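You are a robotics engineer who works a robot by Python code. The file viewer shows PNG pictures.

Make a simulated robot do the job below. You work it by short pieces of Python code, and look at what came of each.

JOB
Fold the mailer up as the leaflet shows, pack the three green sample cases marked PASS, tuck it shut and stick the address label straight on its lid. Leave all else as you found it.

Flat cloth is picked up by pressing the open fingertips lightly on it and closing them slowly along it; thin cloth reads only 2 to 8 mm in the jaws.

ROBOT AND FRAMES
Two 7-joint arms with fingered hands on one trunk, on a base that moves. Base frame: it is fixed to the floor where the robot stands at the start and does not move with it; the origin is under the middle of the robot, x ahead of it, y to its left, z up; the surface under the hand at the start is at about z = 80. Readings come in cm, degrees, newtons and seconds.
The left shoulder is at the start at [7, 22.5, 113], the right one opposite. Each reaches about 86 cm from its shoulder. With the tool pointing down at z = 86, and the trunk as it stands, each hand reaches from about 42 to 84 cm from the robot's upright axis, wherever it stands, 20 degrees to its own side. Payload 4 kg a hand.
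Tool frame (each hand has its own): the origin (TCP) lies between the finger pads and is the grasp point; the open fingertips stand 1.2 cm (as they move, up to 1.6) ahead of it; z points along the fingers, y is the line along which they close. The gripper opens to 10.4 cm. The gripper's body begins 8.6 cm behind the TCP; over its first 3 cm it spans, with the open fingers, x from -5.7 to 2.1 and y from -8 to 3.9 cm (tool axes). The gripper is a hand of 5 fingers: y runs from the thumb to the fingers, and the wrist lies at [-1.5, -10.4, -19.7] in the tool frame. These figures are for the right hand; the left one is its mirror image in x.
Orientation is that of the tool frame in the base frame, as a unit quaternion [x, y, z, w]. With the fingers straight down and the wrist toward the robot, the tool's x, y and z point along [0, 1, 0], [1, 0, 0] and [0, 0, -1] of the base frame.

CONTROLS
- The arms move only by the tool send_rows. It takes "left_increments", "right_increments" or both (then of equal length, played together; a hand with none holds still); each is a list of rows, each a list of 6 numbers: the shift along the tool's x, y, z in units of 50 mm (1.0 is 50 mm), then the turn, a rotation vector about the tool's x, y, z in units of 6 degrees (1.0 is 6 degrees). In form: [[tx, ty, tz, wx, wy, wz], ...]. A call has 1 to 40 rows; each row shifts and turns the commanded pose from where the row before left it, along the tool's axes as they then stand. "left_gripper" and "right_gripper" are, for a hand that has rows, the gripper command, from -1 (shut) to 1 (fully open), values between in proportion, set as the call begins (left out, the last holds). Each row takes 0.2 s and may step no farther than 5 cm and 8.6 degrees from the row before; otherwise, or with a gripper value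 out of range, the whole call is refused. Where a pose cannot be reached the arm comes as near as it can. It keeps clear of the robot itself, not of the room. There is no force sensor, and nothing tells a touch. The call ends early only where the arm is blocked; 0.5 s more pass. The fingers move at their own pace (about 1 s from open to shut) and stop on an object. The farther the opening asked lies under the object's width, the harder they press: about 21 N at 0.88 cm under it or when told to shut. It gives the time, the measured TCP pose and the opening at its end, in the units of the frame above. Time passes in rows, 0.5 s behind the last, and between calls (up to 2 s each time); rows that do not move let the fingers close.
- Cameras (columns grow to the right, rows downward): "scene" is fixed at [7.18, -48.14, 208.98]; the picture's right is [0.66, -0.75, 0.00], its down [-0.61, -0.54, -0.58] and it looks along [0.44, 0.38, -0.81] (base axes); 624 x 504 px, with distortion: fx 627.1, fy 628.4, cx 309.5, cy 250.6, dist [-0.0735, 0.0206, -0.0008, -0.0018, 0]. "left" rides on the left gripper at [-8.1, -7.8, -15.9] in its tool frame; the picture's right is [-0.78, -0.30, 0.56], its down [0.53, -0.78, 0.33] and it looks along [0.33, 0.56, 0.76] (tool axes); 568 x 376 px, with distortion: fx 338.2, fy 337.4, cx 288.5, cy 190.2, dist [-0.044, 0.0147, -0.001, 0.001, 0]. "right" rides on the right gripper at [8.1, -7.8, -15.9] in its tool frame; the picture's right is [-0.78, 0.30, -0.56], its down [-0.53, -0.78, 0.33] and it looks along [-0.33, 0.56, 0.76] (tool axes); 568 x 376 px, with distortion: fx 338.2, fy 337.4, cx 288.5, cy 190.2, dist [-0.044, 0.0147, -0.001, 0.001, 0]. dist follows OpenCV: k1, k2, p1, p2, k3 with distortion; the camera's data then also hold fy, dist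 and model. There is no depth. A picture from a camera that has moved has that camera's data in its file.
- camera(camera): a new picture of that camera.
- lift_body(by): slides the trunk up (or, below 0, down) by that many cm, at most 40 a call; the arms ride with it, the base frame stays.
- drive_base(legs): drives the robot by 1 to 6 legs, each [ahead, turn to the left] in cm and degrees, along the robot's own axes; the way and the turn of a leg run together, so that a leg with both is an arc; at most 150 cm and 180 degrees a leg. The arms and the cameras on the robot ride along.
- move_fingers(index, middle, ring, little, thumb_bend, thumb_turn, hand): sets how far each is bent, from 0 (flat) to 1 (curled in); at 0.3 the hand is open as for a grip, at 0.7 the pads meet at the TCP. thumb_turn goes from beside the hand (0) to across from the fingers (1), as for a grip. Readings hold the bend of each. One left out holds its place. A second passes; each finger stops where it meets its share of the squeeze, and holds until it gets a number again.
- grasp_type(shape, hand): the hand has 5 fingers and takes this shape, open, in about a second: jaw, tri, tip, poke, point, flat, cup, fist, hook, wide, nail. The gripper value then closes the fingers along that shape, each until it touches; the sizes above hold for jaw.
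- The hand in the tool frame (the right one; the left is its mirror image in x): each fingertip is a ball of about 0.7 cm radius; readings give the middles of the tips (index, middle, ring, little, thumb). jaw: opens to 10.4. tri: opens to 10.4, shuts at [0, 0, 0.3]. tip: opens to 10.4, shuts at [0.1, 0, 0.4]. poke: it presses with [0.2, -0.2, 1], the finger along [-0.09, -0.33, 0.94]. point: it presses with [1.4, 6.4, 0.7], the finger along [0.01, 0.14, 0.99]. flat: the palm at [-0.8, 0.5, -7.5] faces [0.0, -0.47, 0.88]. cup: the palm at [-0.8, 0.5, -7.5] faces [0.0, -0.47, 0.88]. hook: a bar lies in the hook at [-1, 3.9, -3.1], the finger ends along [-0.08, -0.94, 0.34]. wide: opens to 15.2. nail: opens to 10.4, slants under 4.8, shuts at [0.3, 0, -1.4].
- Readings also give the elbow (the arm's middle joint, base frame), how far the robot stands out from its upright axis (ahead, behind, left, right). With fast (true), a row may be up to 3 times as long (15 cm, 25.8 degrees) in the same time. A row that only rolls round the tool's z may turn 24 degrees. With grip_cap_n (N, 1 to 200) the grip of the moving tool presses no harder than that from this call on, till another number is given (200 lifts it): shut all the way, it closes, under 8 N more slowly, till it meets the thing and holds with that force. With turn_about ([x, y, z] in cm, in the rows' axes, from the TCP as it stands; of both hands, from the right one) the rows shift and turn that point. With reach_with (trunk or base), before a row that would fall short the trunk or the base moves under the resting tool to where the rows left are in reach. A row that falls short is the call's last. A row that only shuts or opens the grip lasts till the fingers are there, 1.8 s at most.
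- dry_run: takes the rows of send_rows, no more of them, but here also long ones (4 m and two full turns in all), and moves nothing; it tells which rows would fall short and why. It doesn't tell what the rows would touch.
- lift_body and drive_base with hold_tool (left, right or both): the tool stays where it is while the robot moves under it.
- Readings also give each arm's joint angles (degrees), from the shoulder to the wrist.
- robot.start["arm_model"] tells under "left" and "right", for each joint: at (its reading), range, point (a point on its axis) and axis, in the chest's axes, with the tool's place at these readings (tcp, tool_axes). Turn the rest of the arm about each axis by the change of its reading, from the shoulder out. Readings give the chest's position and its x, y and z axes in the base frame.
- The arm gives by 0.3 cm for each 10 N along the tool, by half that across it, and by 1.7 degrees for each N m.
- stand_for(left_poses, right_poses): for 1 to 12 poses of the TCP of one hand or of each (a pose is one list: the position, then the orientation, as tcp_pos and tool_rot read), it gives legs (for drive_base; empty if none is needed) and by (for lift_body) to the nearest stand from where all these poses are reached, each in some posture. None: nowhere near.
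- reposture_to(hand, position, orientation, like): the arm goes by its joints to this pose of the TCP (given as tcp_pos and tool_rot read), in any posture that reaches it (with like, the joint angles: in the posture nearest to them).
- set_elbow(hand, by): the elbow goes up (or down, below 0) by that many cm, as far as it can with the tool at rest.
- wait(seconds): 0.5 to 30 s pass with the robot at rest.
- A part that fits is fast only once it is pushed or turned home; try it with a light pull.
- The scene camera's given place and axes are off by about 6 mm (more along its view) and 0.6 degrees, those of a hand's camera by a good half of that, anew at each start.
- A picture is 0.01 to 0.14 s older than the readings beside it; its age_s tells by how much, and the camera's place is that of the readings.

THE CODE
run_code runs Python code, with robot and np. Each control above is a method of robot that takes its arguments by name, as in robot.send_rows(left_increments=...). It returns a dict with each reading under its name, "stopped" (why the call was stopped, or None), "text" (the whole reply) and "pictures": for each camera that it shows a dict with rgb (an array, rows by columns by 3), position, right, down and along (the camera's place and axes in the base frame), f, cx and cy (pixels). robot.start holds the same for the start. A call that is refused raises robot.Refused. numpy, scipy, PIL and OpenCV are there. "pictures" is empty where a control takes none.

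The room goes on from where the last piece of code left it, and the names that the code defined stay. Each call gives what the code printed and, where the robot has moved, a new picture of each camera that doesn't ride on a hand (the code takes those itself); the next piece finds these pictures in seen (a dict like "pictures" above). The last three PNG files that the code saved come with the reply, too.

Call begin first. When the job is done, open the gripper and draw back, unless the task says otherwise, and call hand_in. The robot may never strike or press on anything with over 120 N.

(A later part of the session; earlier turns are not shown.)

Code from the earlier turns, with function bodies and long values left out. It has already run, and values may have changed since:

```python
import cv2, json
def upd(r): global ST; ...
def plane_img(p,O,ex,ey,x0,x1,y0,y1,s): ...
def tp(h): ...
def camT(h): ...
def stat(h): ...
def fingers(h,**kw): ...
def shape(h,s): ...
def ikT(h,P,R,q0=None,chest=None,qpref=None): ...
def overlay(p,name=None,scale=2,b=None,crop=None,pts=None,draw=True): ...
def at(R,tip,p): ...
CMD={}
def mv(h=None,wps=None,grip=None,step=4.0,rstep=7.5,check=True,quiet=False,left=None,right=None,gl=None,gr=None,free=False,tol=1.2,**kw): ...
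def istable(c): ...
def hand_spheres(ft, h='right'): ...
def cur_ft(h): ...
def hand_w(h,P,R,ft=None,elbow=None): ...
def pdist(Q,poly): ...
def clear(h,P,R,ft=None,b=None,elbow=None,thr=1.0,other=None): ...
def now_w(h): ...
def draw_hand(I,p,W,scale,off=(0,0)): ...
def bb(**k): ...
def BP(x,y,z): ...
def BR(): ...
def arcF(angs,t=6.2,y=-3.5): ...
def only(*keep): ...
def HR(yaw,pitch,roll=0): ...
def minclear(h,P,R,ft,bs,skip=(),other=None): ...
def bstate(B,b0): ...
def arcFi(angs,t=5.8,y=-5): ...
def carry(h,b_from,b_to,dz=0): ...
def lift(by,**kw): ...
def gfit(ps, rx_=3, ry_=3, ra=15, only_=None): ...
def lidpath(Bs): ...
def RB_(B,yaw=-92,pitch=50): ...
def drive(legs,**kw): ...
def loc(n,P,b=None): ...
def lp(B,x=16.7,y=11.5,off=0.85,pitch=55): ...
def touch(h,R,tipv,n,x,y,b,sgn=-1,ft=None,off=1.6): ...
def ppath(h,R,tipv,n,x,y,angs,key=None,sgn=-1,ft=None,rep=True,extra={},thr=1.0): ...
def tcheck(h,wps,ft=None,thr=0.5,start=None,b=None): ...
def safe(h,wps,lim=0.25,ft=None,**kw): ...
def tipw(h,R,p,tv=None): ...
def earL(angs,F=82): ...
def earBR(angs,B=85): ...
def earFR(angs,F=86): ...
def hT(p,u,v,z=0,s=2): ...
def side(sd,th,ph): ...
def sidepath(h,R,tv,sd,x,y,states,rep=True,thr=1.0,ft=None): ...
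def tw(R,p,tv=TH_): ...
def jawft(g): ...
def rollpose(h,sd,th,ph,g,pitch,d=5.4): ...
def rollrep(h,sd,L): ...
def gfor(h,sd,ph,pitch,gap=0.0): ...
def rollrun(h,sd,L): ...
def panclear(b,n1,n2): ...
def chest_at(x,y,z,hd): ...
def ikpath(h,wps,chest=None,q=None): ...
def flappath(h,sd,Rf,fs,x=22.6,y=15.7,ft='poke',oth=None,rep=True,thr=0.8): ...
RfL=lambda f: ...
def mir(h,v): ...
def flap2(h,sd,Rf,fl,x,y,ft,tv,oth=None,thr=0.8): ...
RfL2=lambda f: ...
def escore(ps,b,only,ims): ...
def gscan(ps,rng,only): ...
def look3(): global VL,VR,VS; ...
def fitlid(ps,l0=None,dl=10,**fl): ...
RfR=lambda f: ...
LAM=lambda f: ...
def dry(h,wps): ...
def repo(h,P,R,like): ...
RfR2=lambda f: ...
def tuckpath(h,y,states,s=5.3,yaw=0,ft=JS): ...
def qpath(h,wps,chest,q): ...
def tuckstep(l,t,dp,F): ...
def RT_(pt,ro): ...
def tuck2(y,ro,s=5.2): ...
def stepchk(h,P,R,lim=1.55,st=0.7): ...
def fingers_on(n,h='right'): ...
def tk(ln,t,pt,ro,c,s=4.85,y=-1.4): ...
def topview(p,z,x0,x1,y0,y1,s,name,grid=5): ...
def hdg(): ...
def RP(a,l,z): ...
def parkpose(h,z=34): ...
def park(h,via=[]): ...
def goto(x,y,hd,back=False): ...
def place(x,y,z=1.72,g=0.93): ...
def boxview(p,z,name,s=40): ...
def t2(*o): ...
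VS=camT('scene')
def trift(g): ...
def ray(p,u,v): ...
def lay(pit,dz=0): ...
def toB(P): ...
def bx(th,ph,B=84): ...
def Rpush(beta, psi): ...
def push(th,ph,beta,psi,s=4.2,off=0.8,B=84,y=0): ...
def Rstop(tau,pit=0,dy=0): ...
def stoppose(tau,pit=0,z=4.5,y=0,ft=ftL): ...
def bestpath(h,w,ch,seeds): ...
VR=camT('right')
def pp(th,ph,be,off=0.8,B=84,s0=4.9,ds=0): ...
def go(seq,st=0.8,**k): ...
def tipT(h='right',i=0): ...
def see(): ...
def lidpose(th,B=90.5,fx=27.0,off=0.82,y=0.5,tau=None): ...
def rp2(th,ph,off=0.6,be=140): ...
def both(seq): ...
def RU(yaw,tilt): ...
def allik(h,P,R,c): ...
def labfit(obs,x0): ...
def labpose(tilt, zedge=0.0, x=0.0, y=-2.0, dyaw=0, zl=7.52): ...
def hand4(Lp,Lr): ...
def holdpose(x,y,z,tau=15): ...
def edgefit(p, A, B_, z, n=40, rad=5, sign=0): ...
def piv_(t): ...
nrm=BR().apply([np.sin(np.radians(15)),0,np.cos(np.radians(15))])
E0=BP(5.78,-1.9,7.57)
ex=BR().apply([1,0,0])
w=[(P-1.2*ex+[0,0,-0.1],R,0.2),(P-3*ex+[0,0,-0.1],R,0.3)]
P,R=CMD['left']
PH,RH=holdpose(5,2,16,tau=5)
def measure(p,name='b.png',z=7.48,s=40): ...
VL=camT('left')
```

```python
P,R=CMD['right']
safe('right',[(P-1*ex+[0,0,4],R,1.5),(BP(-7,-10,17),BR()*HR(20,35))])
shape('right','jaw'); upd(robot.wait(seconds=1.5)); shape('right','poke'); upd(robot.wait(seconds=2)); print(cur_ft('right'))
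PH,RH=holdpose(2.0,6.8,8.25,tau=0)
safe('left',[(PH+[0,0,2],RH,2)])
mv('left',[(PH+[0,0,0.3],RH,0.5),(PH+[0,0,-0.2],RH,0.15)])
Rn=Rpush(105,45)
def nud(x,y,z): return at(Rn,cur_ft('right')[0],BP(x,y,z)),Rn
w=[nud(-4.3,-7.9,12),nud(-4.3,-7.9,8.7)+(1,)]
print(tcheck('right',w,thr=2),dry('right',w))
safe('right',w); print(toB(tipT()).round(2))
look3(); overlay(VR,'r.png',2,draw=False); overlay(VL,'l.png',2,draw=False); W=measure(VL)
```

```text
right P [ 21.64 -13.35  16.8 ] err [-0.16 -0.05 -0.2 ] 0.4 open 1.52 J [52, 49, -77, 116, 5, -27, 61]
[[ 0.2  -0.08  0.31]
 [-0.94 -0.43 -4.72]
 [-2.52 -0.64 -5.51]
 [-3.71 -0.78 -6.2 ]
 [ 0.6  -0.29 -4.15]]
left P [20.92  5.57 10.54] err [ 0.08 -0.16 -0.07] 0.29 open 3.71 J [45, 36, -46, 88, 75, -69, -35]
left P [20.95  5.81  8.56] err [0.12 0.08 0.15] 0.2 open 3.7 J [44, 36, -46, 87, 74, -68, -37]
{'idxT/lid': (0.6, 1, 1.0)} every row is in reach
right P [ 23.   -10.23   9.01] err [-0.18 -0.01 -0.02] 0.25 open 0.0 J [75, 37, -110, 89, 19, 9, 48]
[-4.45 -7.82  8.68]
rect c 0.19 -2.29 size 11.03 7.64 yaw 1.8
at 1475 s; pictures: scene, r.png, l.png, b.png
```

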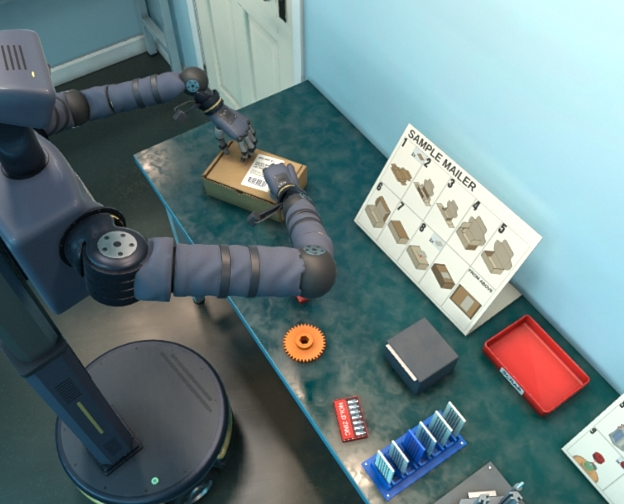

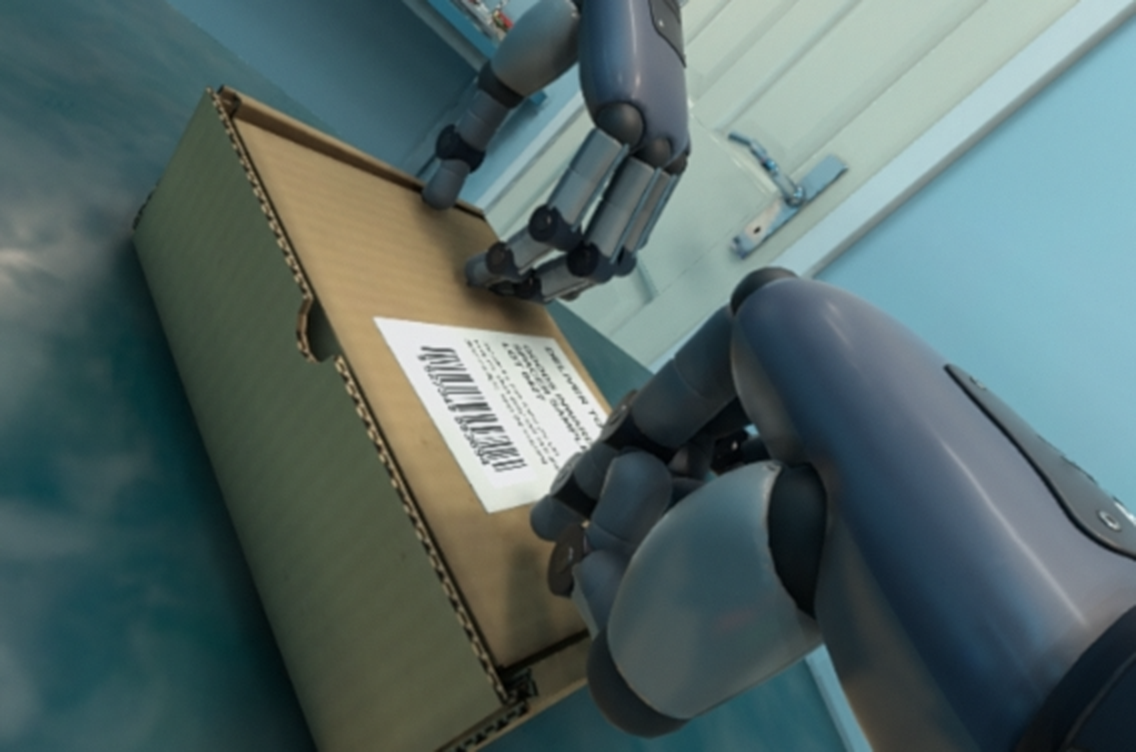

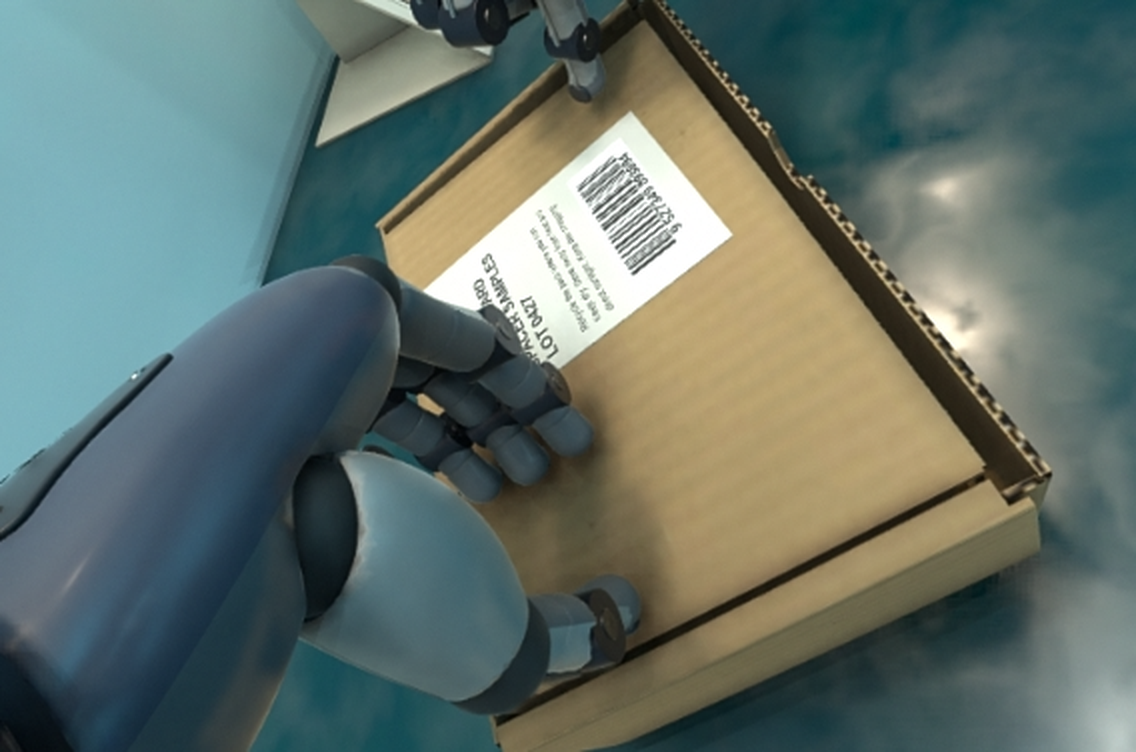

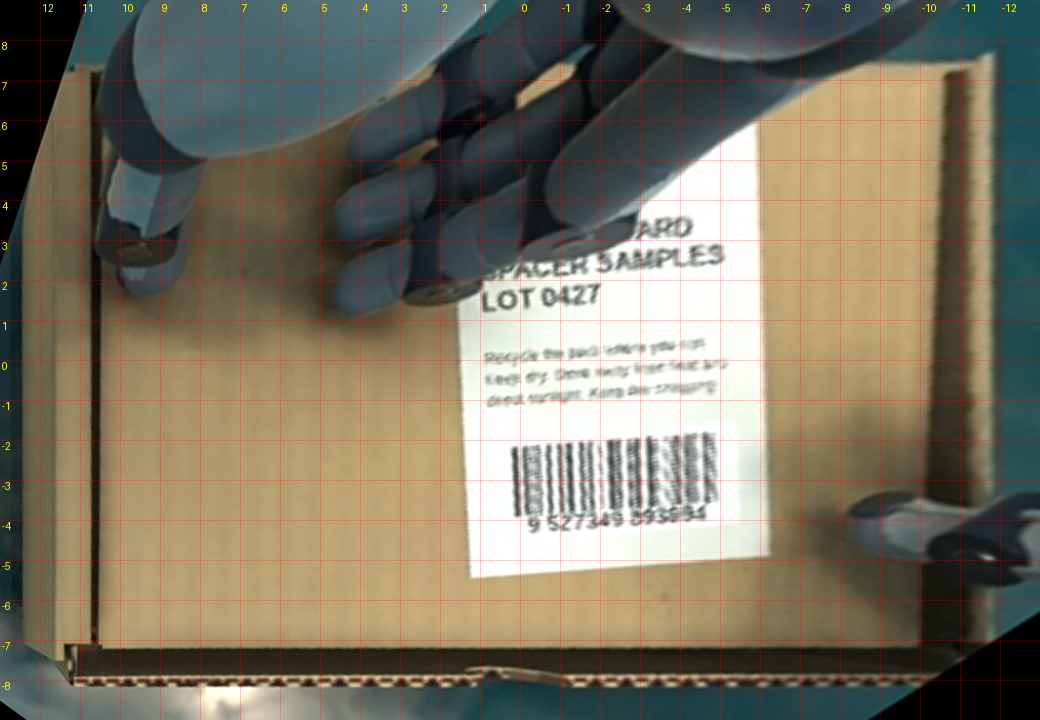

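```python
P,R=CMD['left']; mv('left',[(P+[0,0,-0.15],R,0.1)])
def near_ang(p,z=7.35):
    im=plane_img(p,BP(0,0,z),BR().apply([1,0,0]),BR().apply([0,1,0]),-9,9,-13,13,40).astype(np.float32); bl=cv2.GaussianBlur(im[...,2],(0,0),2); g=cv2.GaussianBlur(im.sum(2),(0,0),2)
    def fitl(I,ys,x0,x1):
        pts=[]
        for y in ys:
            col=I[int((9-x1)*40):int((9-x0)*40),int((13-y)*40)]; d=np.diff(col); j=d.argmin(); pts.append(x1-(j+1)/40)
        k=np.polyfit(ys,pts,1); return -np.degrees(np.arctan(k[0])),np.polyval(k,-2),np.std(pts-np.polyval(k,ys))
    a=fitl(bl,np.linspace(-4.8,0.6,30),-6.6,-4.6); b_=fitl(g,np.r_[np.linspace(-5,-1.5,15),np.linspace(1.5,8,15)],-7.6,-6.7)
    row=bl[int((9+4.7)*40)]; d=np.diff(row[400:620]); yl=13-(400+d.argmax()+1)/40
    print('near edge',np.round(a,2),'lid front',np.round(b_,2),'rel yaw',round(a[0]-b_[0],2),'left edge y',round(yl,2))
near_ang(VL)
for z in (8.3,8.1,7.95):
    mv('right',[nud(-4.2,-7.5,z)+(0.2,)],quiet=True); print(z,toB(tipT()).round(2))
mv('right',[nud(-4.2,-6.2,7.95)+(0.15,)],quiet=True); print(toB(tipT()).round(2))
look3(); overlay(VR,'r.png',2,draw=False); near_ang(VL); boxview(VL,7.38,'b.png')
```

```text
left P [20.98  5.83  8.57] err [0.14 0.1  0.31] 0.38 open 3.71 J [44, 36, -46, 87, 74, -67, -37]
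near edge [ 4.3  -5.21  0.01] lid front [ 0.02 -7.2   0.  ] rel yaw 4.29 left edge y 1.15
8.3 [-4.29 -7.49  8.35]
8.1 [-4.31 -7.56  8.15]
7.95 [-4.2  -7.5   7.92]
[-4.19 -6.12  7.97]
near edge [ 4.2  -5.18  0.01] lid front [-0.   -7.17  0.  ] rel yaw 4.2 left edge y 1.07
at 1480 s; pictures: scene, r.png, b.png
```

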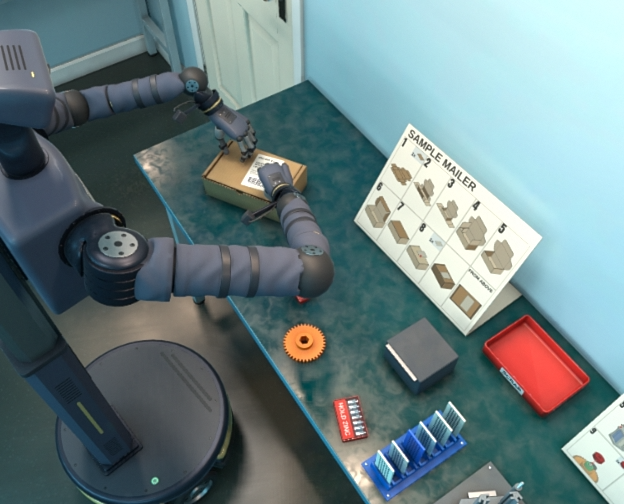

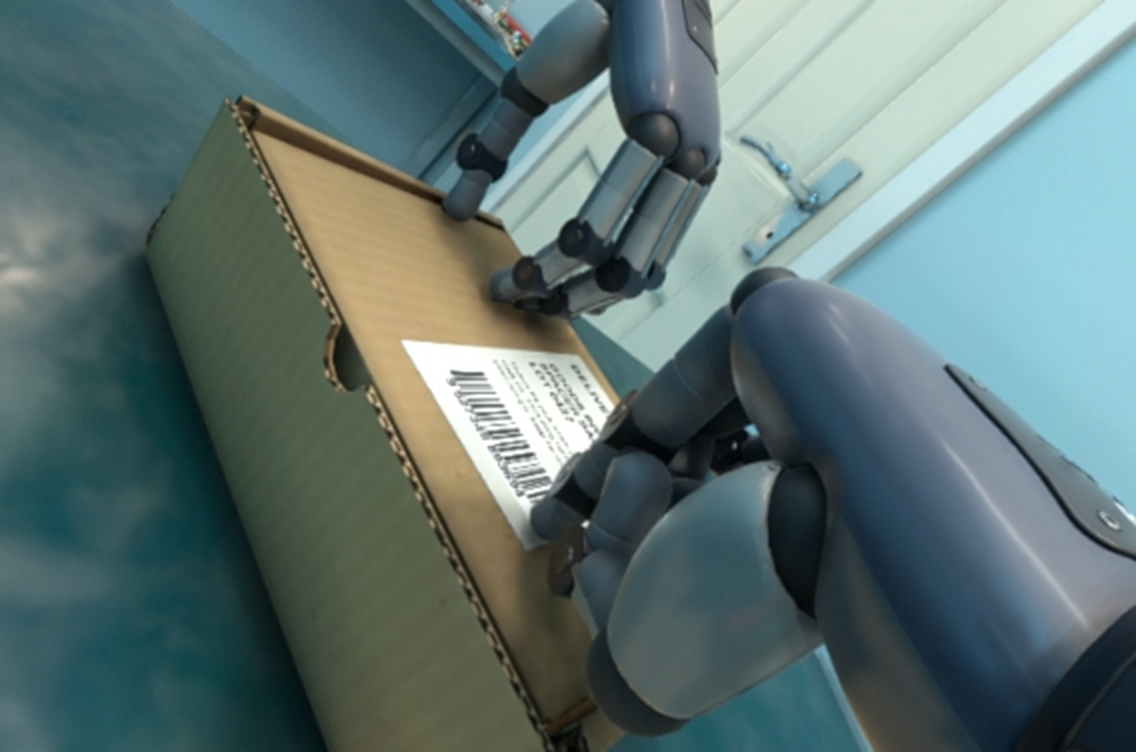

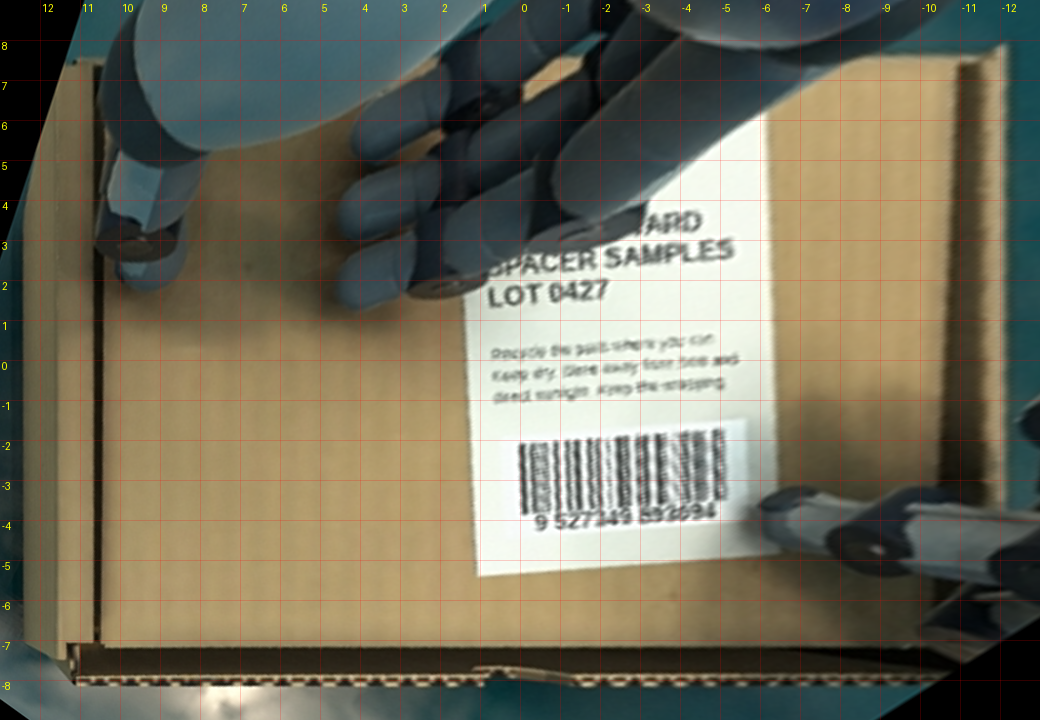

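```python
mv('right',[nud(-4.2,-6.2,8.4)+(0.3,),nud(-4.2,-7.3,8.3)+(0.4,)],quiet=True)
PKn=cur_ft('right')[0].copy()
def nud(x,y,z): return at(Rn,PKn,BP(x,y,z)),Rn
for z in (8.05,7.9,7.75,7.62,7.5):
    mv('right',[nud(-4.2,-7.3,z)+(0.2,)],quiet=True); t=toB(tipT()); print(z,t.round(2),cur_ft('right')[0],(tp('right')[0]-CMD['right'][0]).round(2))
    if t[2]-z>0.2: break
look3(); overlay(VR,'r.png',5,crop=(200,190,400,350),draw=False); overlay(VL,'l.png',6,crop=(230,0,410,130),draw=False)
```

```text
8.05 [-4.29 -7.37  8.01] [ 0.2  -0.08  0.31] [-0.04 -0.11 -0.04]
7.9 [-4.25 -7.19  7.96] [ 0.2  -0.08  0.31] [-0.1   0.07  0.06]
7.75 [-4.26 -7.33  7.78] [ 0.2  -0.08  0.31] [-0.03 -0.06  0.03]
7.62 [-4.08 -7.19  7.77] [0.19 0.1  0.38] [ 0.   -0.03  0.12]
7.5 [-4.18 -7.13  7.77] [0.19 0.1  0.38] [-0.12 -0.03  0.24]
at 1485 s; pictures: scene, r.png, l.png
```

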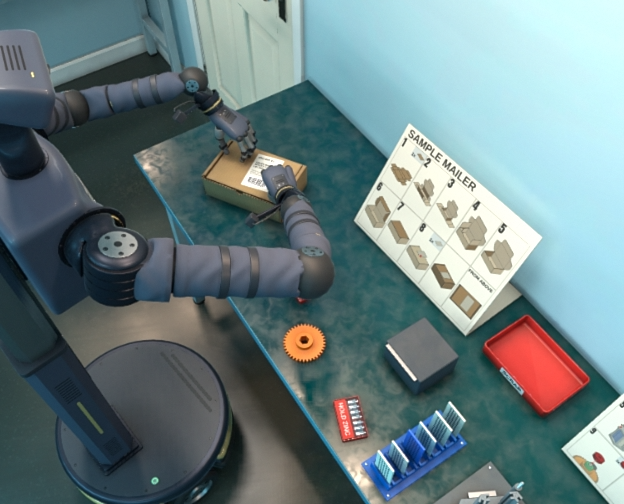

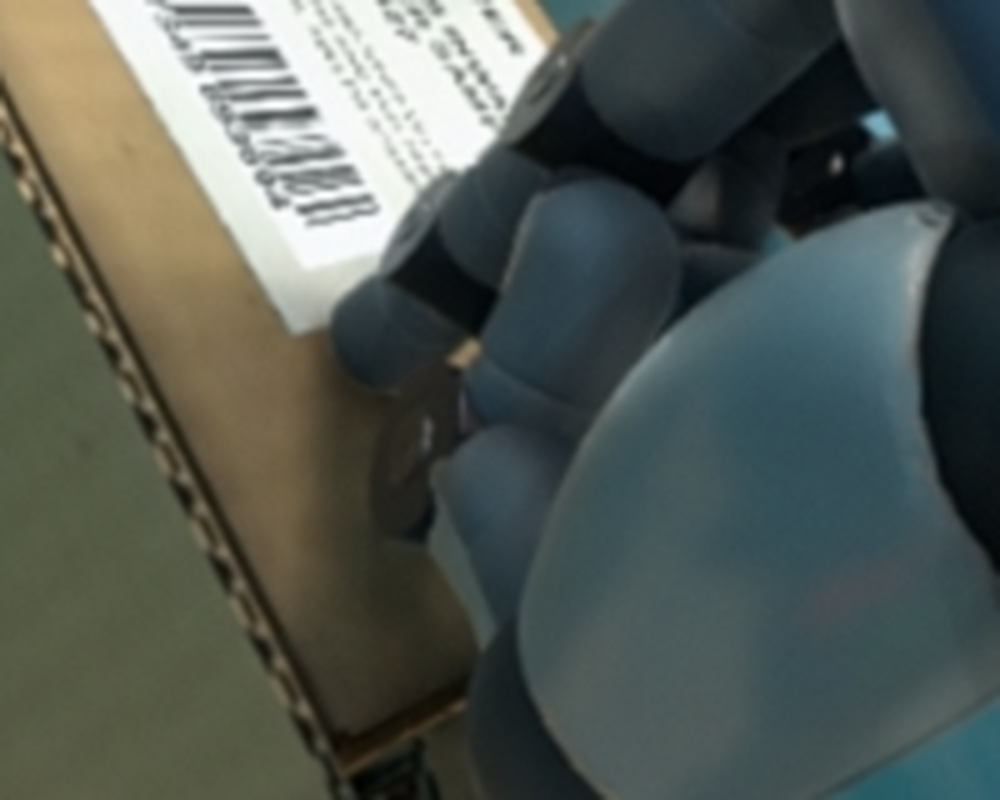

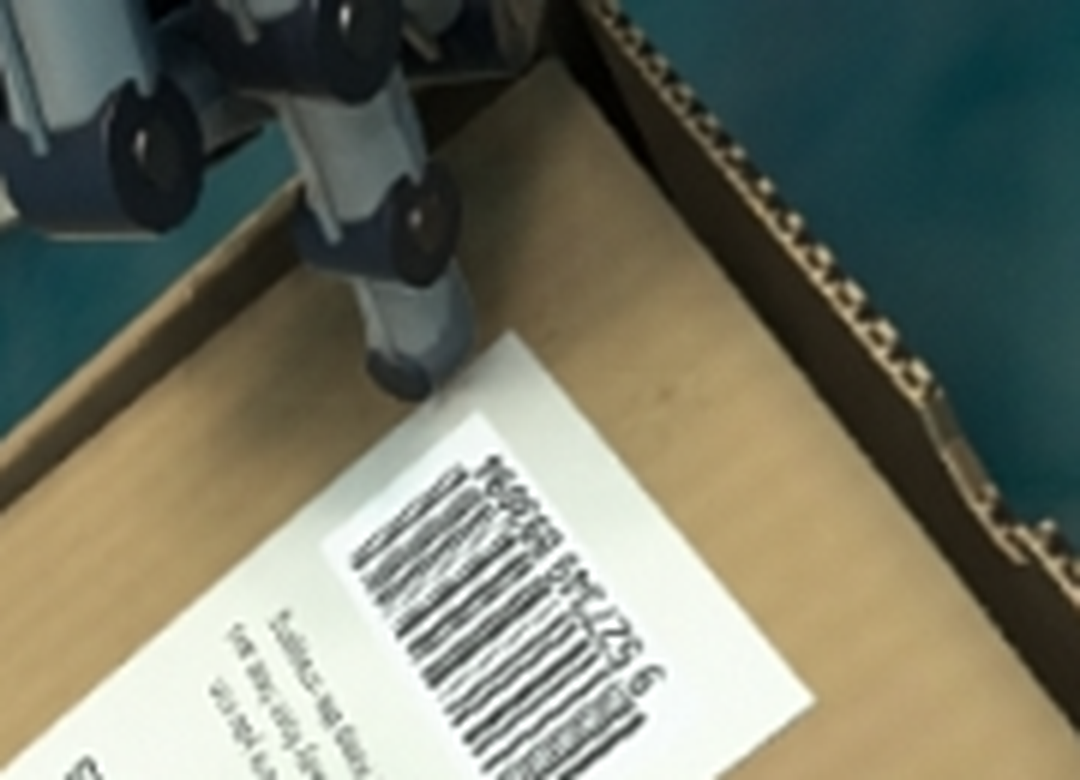

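```python
mv('right',[nud(-4.2,-7.2,7.64)+(0.2,),nud(-4.2,-6.15,7.64)+(0.12,)],quiet=True); print(toB(tipT()).round(2),cur_ft('right')[0])
look3(); overlay(VR,'r.png',5,crop=(200,190,400,350),draw=False); near_ang(VL); boxview(VL,7.38,'b.png')
```

```text
[-3.83 -5.82  7.8 ] [0.22 0.41 0.42]
near edge [ 4.16 -5.25  0.01] lid front [-0.   -7.23  0.  ] rel yaw 4.16 left edge y 1.15
at 1488 s; pictures: scene, r.png, b.png
```

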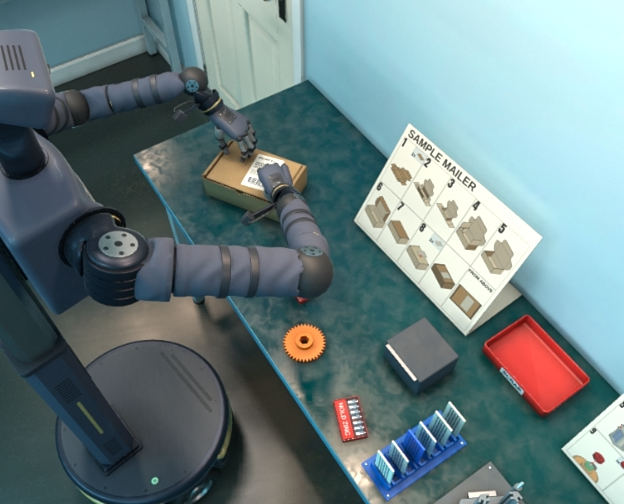

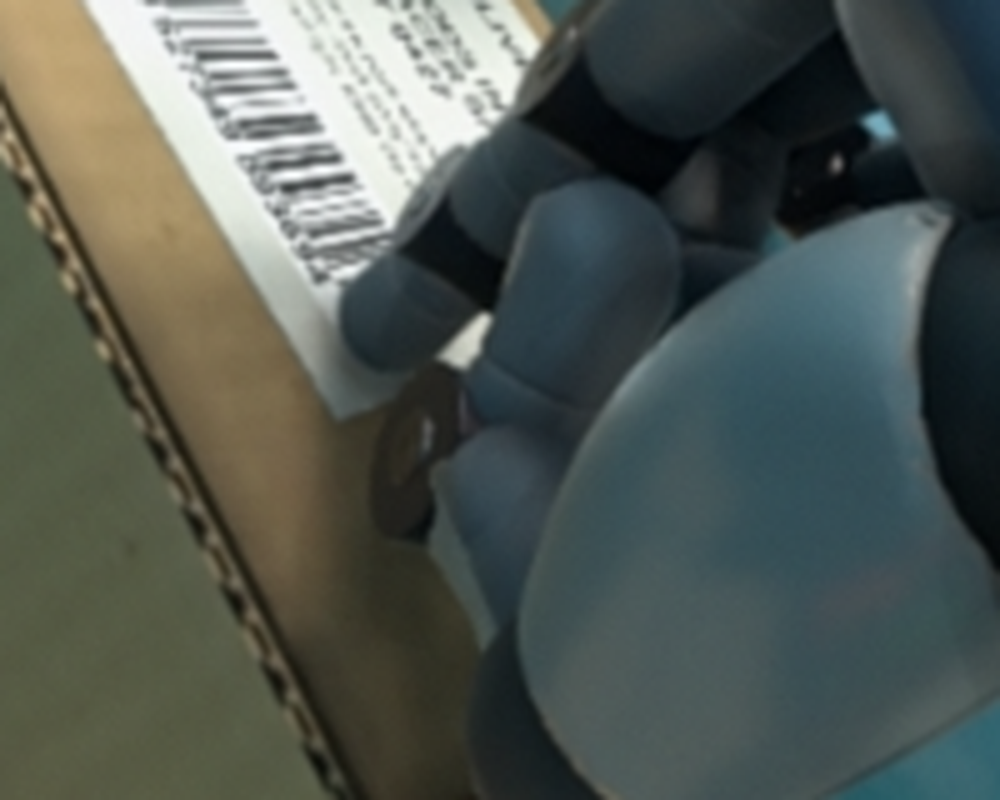

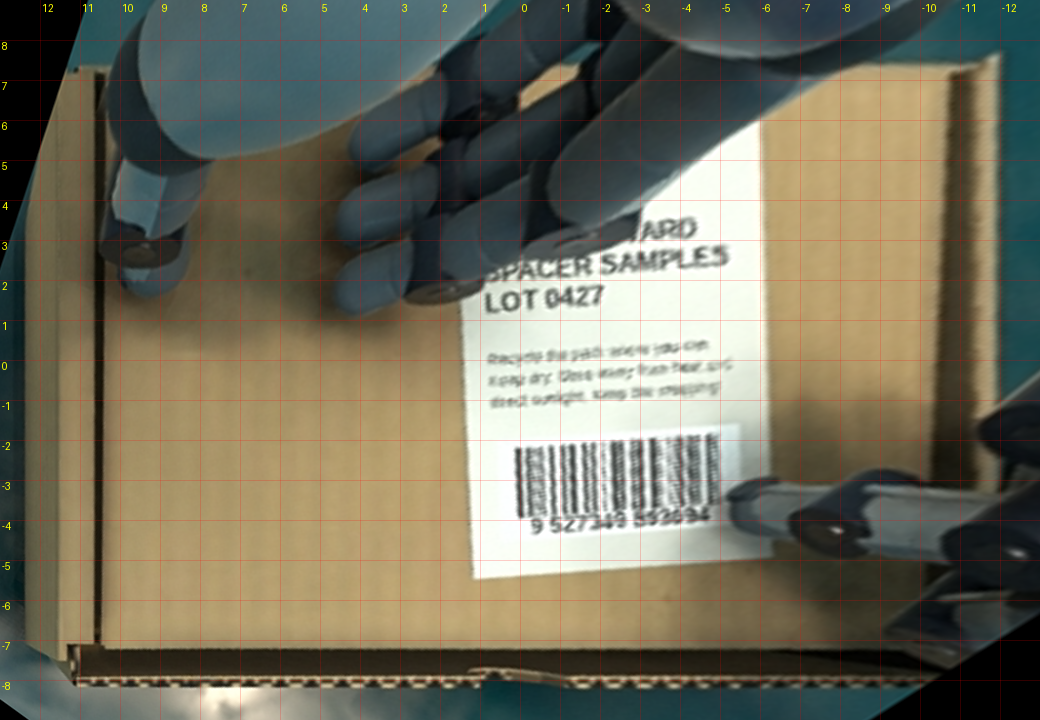

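```python
mv('right',[nud(-4.2,-6.15,7.55)+(0.1,),nud(-4.5,-5.3,7.55)+(0.12,)],quiet=True); print(toB(tipT()).round(2),cur_ft('right')[0],(tp('right')[0]-CMD['right'][0]).round(2))
look3(); overlay(VR,'r.png',5,crop=(200,190,400,350),draw=False); near_ang(VL); boxview(VL,7.38,'b.png')
```

```text
[-4.66 -5.38  7.77] [ 0.35 -0.23  0.33] [ 0.06 -0.07  0.32]
near edge [ 4.13 -5.32  0.01] lid front [ 0.   -7.32  0.01] rel yaw 4.12 left edge y 1.2
at 1491 s; pictures: scene, r.png, b.png
```

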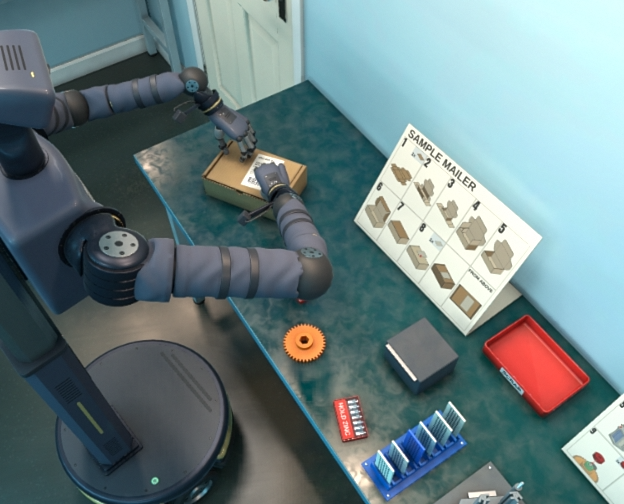

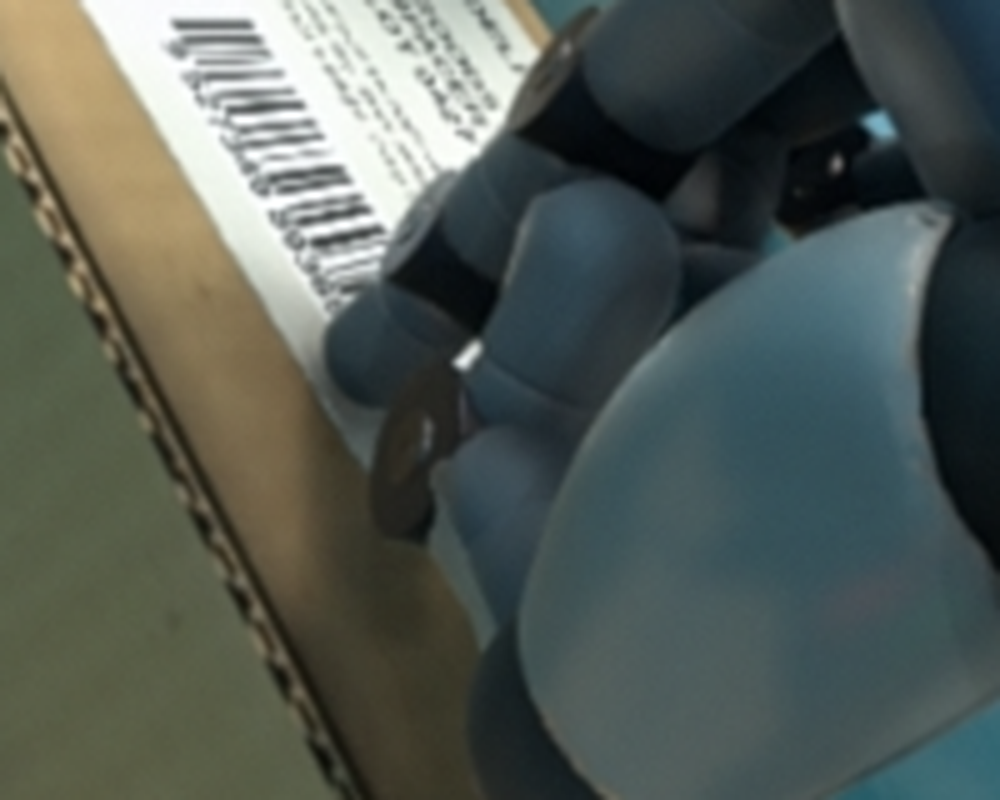

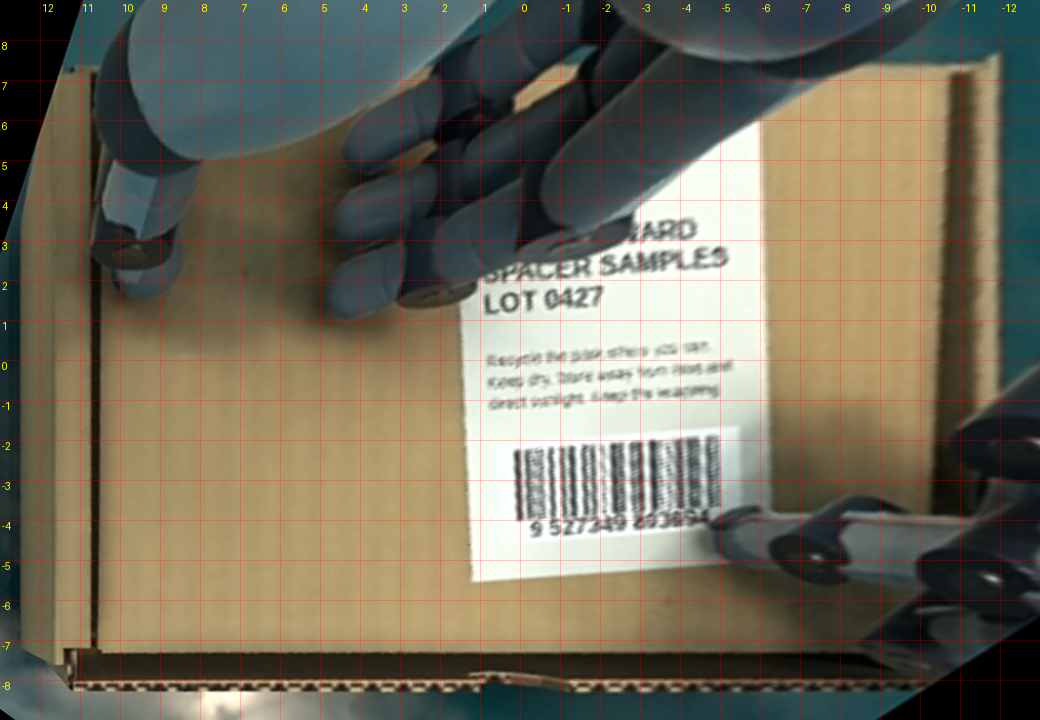

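```python
w=[nud(-4.2,-0.6,7.5)+(0.3,)]
print(tcheck('right',w,thr=1.5))
mv('right',w); print(toB(tipT()).round(2),cur_ft('right')[0])
mv('right',[nud(-4.2,-0.6,8.6)+(0.4,),nud(-5,-7,12)+(2,)],free=True)
look3(); near_ang(VL); boxview(VL,7.38,'b.png'); overlay(VR,'r.png',2,draw=False)
```

```text
{'idxT/lid': (-0.7, 0, 1.0), 'idx/lid': (0.83, 0, 1.0), 'thb/lid': (0.99, 0, 1.0), 'thb/F': (1.01, 0, 0.2), 'thb/tuck': (1.02, 0, 0.6), 'thbT/lid': (1.04, 0, 1.0), 'thbT/F': (1.06, 0, 0.2), 'thbT/tuck': (1.07, 0, 0.6)}
right P [19.52 -4.03  8.2 ] err [ 0.03 -0.1   0.37] 0.21 open 0.0 J [68, 31, -103, 92, 18, -1, 45]
[-4.65 -1.02  7.91] [ 0.29 -0.51  0.01]
right P [22.3  -9.96 12.49] err [ 0.19 -0.14  0.16] 0.18 open 0.0 J [80, 39, -112, 95, 22, 6, 48]
near edge [ 4.23 -5.36  0.01] lid front [-0.06 -7.35  0.01] rel yaw 4.3 left edge y 1.32
at 1496 s; pictures: scene, b.png, r.png
```

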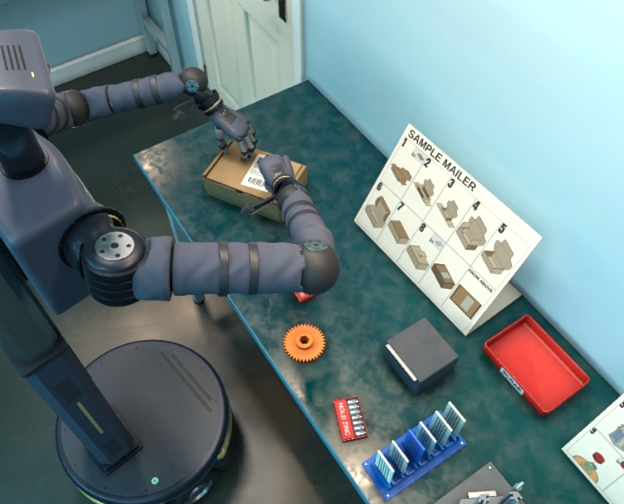

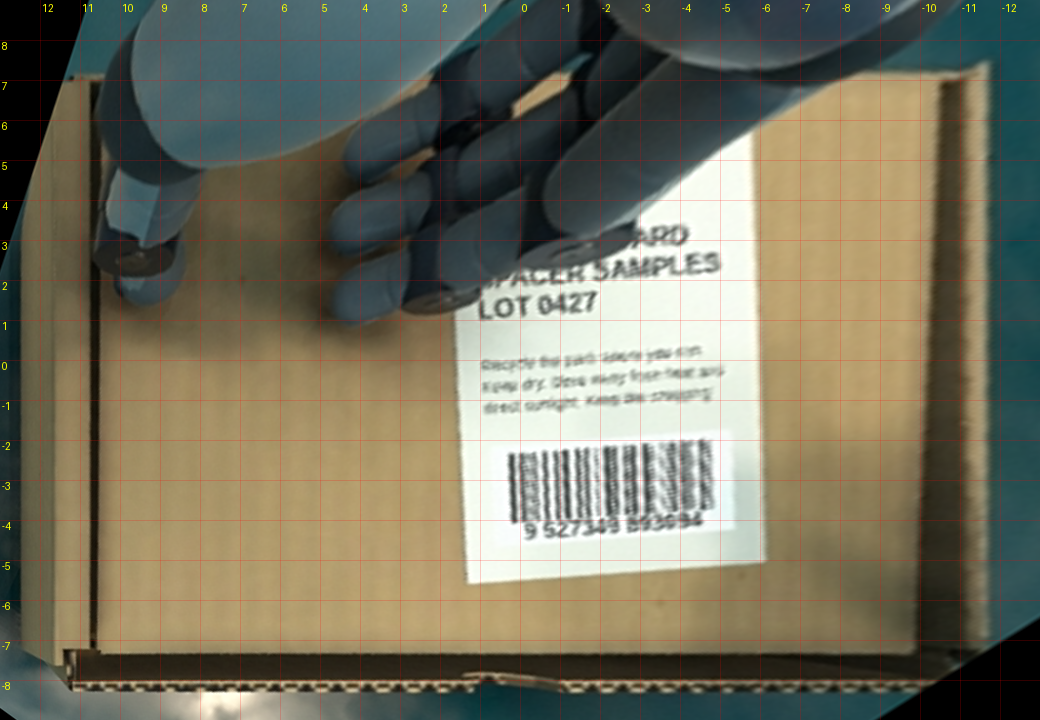

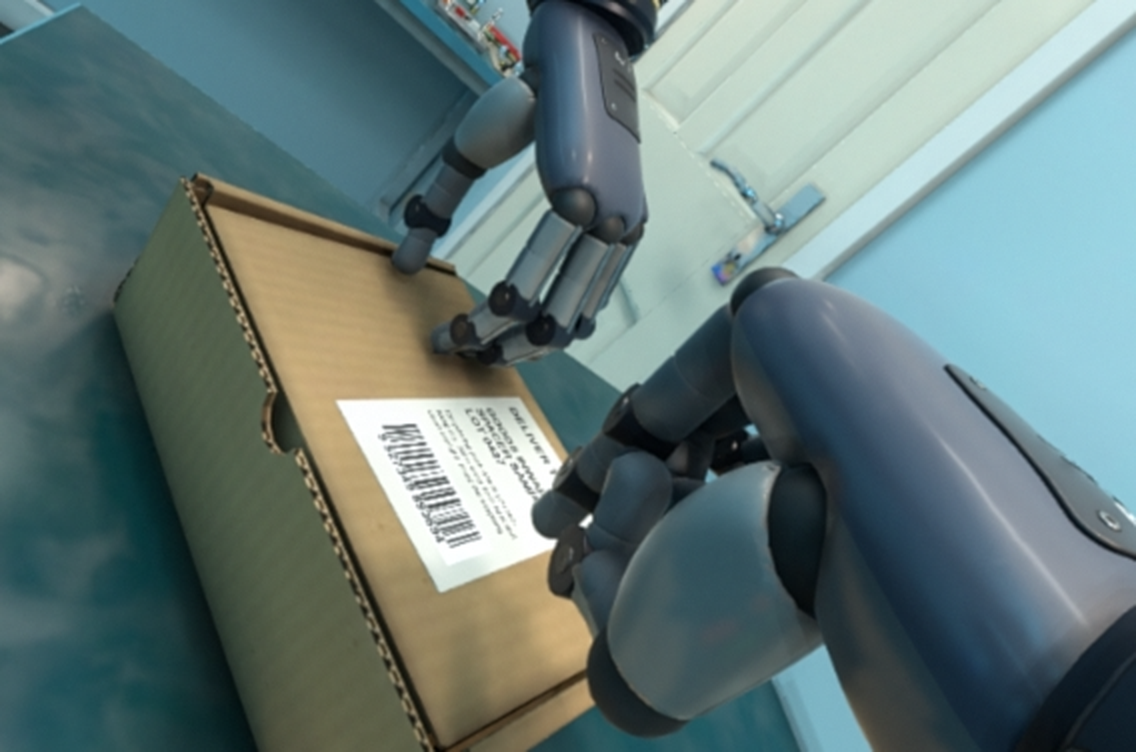

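```python
park('right',via=[(BP(-10,-16,22),CMD['right'][1])])
P,R=CMD['left']; mv('left',[(P+[0,0,1.5],R,0.5)],free=True)
R0=Rstop(0,1)
for x,dy in [(-3.9,0),(-1.5,0),(-0.2,-2.2),(1.2,0),(4.0,0)]:
    y=-2.3+0.07*x+dy; zc=8.12+0.018*(x+4.6)
    mv('left',[(BP(x,y,zc+1.5),R0,2),(BP(x,y,zc+0.5),R0,0.5),(BP(x,y,zc),R0,0.2)],quiet=True)
    upd(robot.wait(seconds=1.5)); print(x,(toB(tp('left')[0])-[x,y,zc]).round(2))
    mv('left',[(BP(x,y,zc+1.5),R0,0.5)],quiet=True)
PH,RH=holdpose(7,-4,19,tau=5); safe('left',[(PH,RH,2)])
look3(); W=measure(VL); near_ang(VL); overlay(VL,'l.png',2,draw=False); overlay(VS,'s.png',8,crop=(190,120,330,240),draw=False)
```

```text
right P [ 20.55 -33.17  33.82] err [-0.14  0.11 -0.18] 0.21 open 0.0 J [16, 36, 14, 130, -112, 73, 172]
left P [20.79  5.7   9.63] err [-0.05 -0.03 -0.13] 0.11 open 3.82 J [45, 36, -46, 88, 75, -69, -36]
-3.9 [ 0.02 -0.    0.39]
-1.5 [-0.04  0.05  0.44]
-0.2 [0.12 0.02 0.47]
1.2 [-0.02 -0.06  0.4 ]
4.0 [ 0.   -0.12  0.53]
left P [30.74 -1.03 19.21] err [ 0.02 -0.11 -0.15] 0.35 open 3.7 J [65, 16, -47, 60, 76, -79, -37]
rect c 0.4 -2.5 size 11.41 7.67 yaw 4.19
near edge [ 4.24 -5.37  0.01] lid front [-3.46 -7.17  0.11] rel yaw 7.71 left edge y 0.95
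at 1526 s; pictures: scene, b.png, l.png, s.png
```

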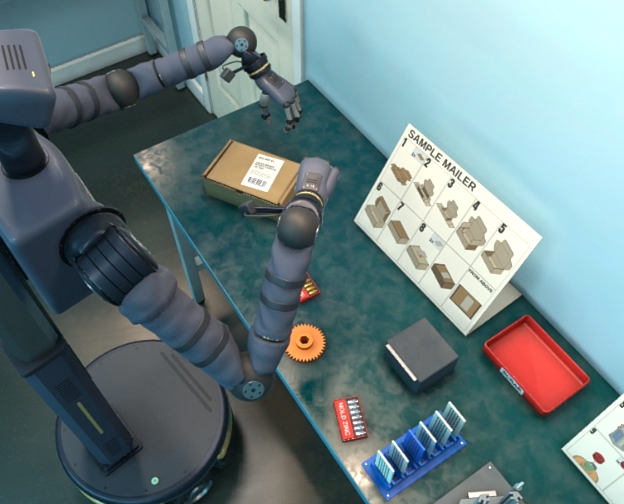

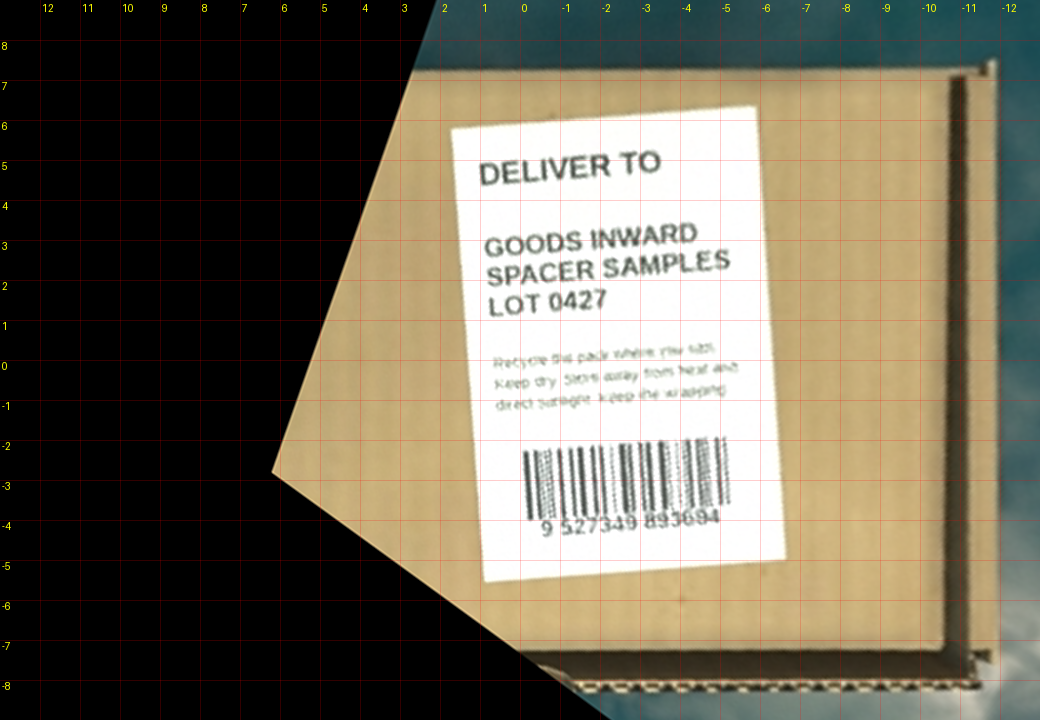

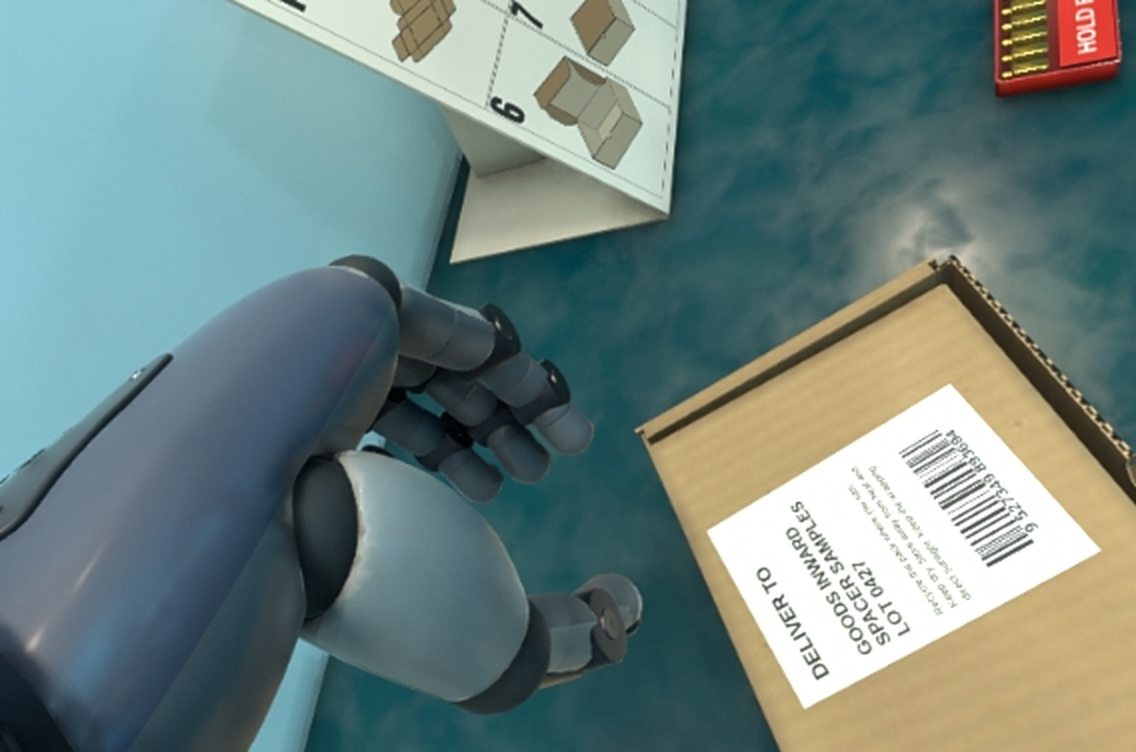

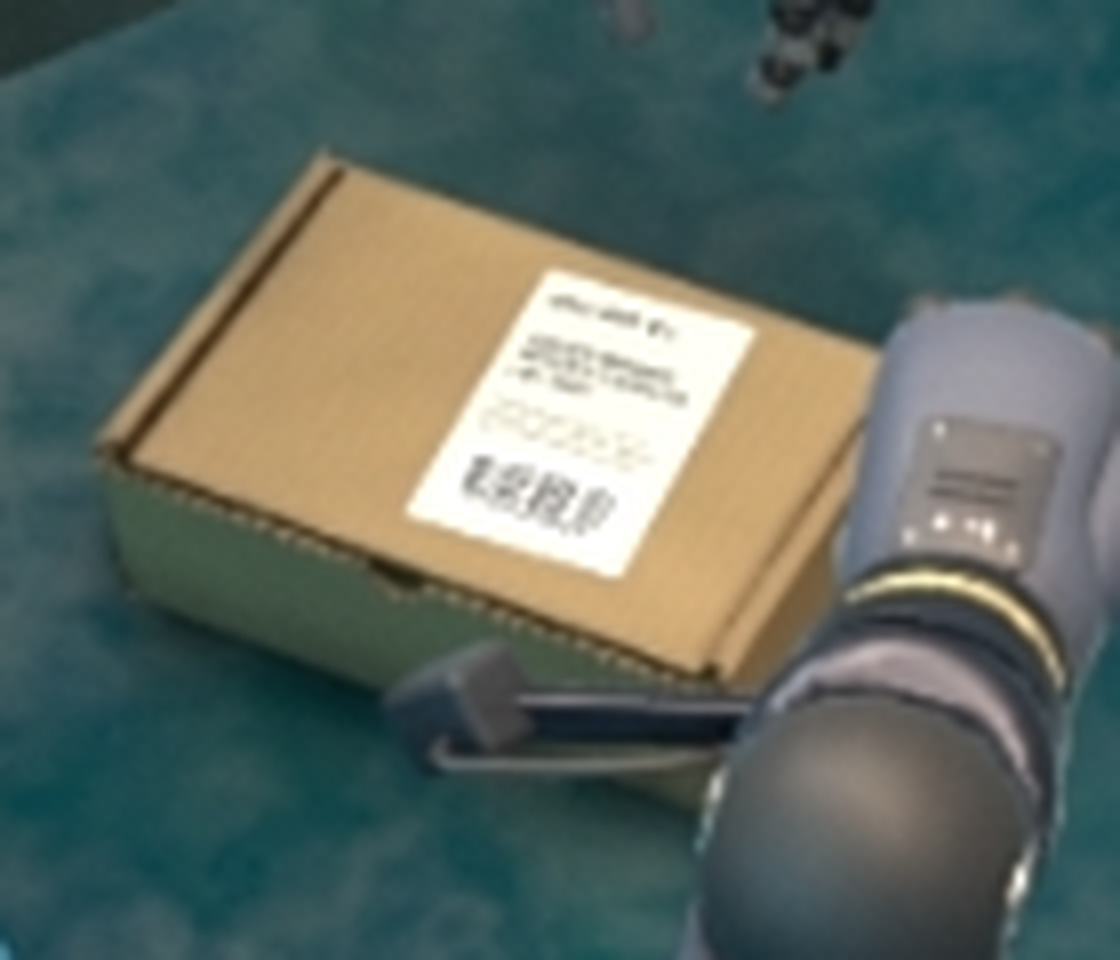

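```python
P,R=parkpose('right'); q2,e1,e2=ikT('right',P,R,[20,40,-10,120,80,-60,-10]); print(np.round(q2),e1); repo('right',P,R,q2)
x,y=-1.0,6.3; zc=8.05
safe('left',[(BP(x,y,zc+3),R0,2.5)]); mv('left',[(BP(x,y,zc+0.7),R0,0.6),(BP(x,y,zc),R0,0.2)])
Rn=Rpush(145,30); PKn=cur_ft('right')[0].copy()
w=[nud(-15,-2,16),nud(-12,3,7.5),nud(-9.6,3,6.2)+(1,)]
print(tcheck('right',w,thr=2),dry('right',w+[nud(-7.9,3,6.2)]))
safe('right',w)
look3(); overlay(VL,'l.png',2,draw=False); boxview(VL,7.4,'b.png')
```

```text
[ 11.  60.   5. 129.  73. -49.   2.] 1.0048591735576161e-14
right P [ 20.9  -33.26  33.9 ] open 0.0 bend [0.71, 0.93, 0.95, 0.96, 1.0, 1.0] J [10, 71, 0, 129, 75, -38, 7]
left P [18.53  3.72 11.05] err [ 0.01 -0.03 -0.  ] 0.48 open 3.7 J [43, 38, -46, 96, 73, -69, -30]
left P [18.68  3.81  8.64] err [0.16 0.06 0.59] 0.23 open 3.77 J [41, 37, -46, 93, 73, -66, -33]
{'wrist/table': (0.24, 2, 1.0), 'idxT/F': (0.99, 2, 1.0), 'idxT/tuck': (1.64, 2, 1.0), 'cam/table': (1.67, 2, 1.0), 'idx/F': (1.79, 2, 1.0), 'idxT/lid': (1.85, 2, 1.0)} every row is in reach
CLASH {'wrist/table': (0.24, 2, 1.0)}
Traceback (most recent call last):
  File "code241", line 7, in <module>
    safe('right',w)
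    ~~~~^^^^^^^^^^^
  File "code66", line 13, in safe
    if c and min(v[0] for v in c.values())<lim: print('CLASH',c); raise Halt('clearance')
                                                                  ^^^^^^^^^^^^^^^^^^^^^^^
Halt: clearance
at 1536 s; pictures: scene
```

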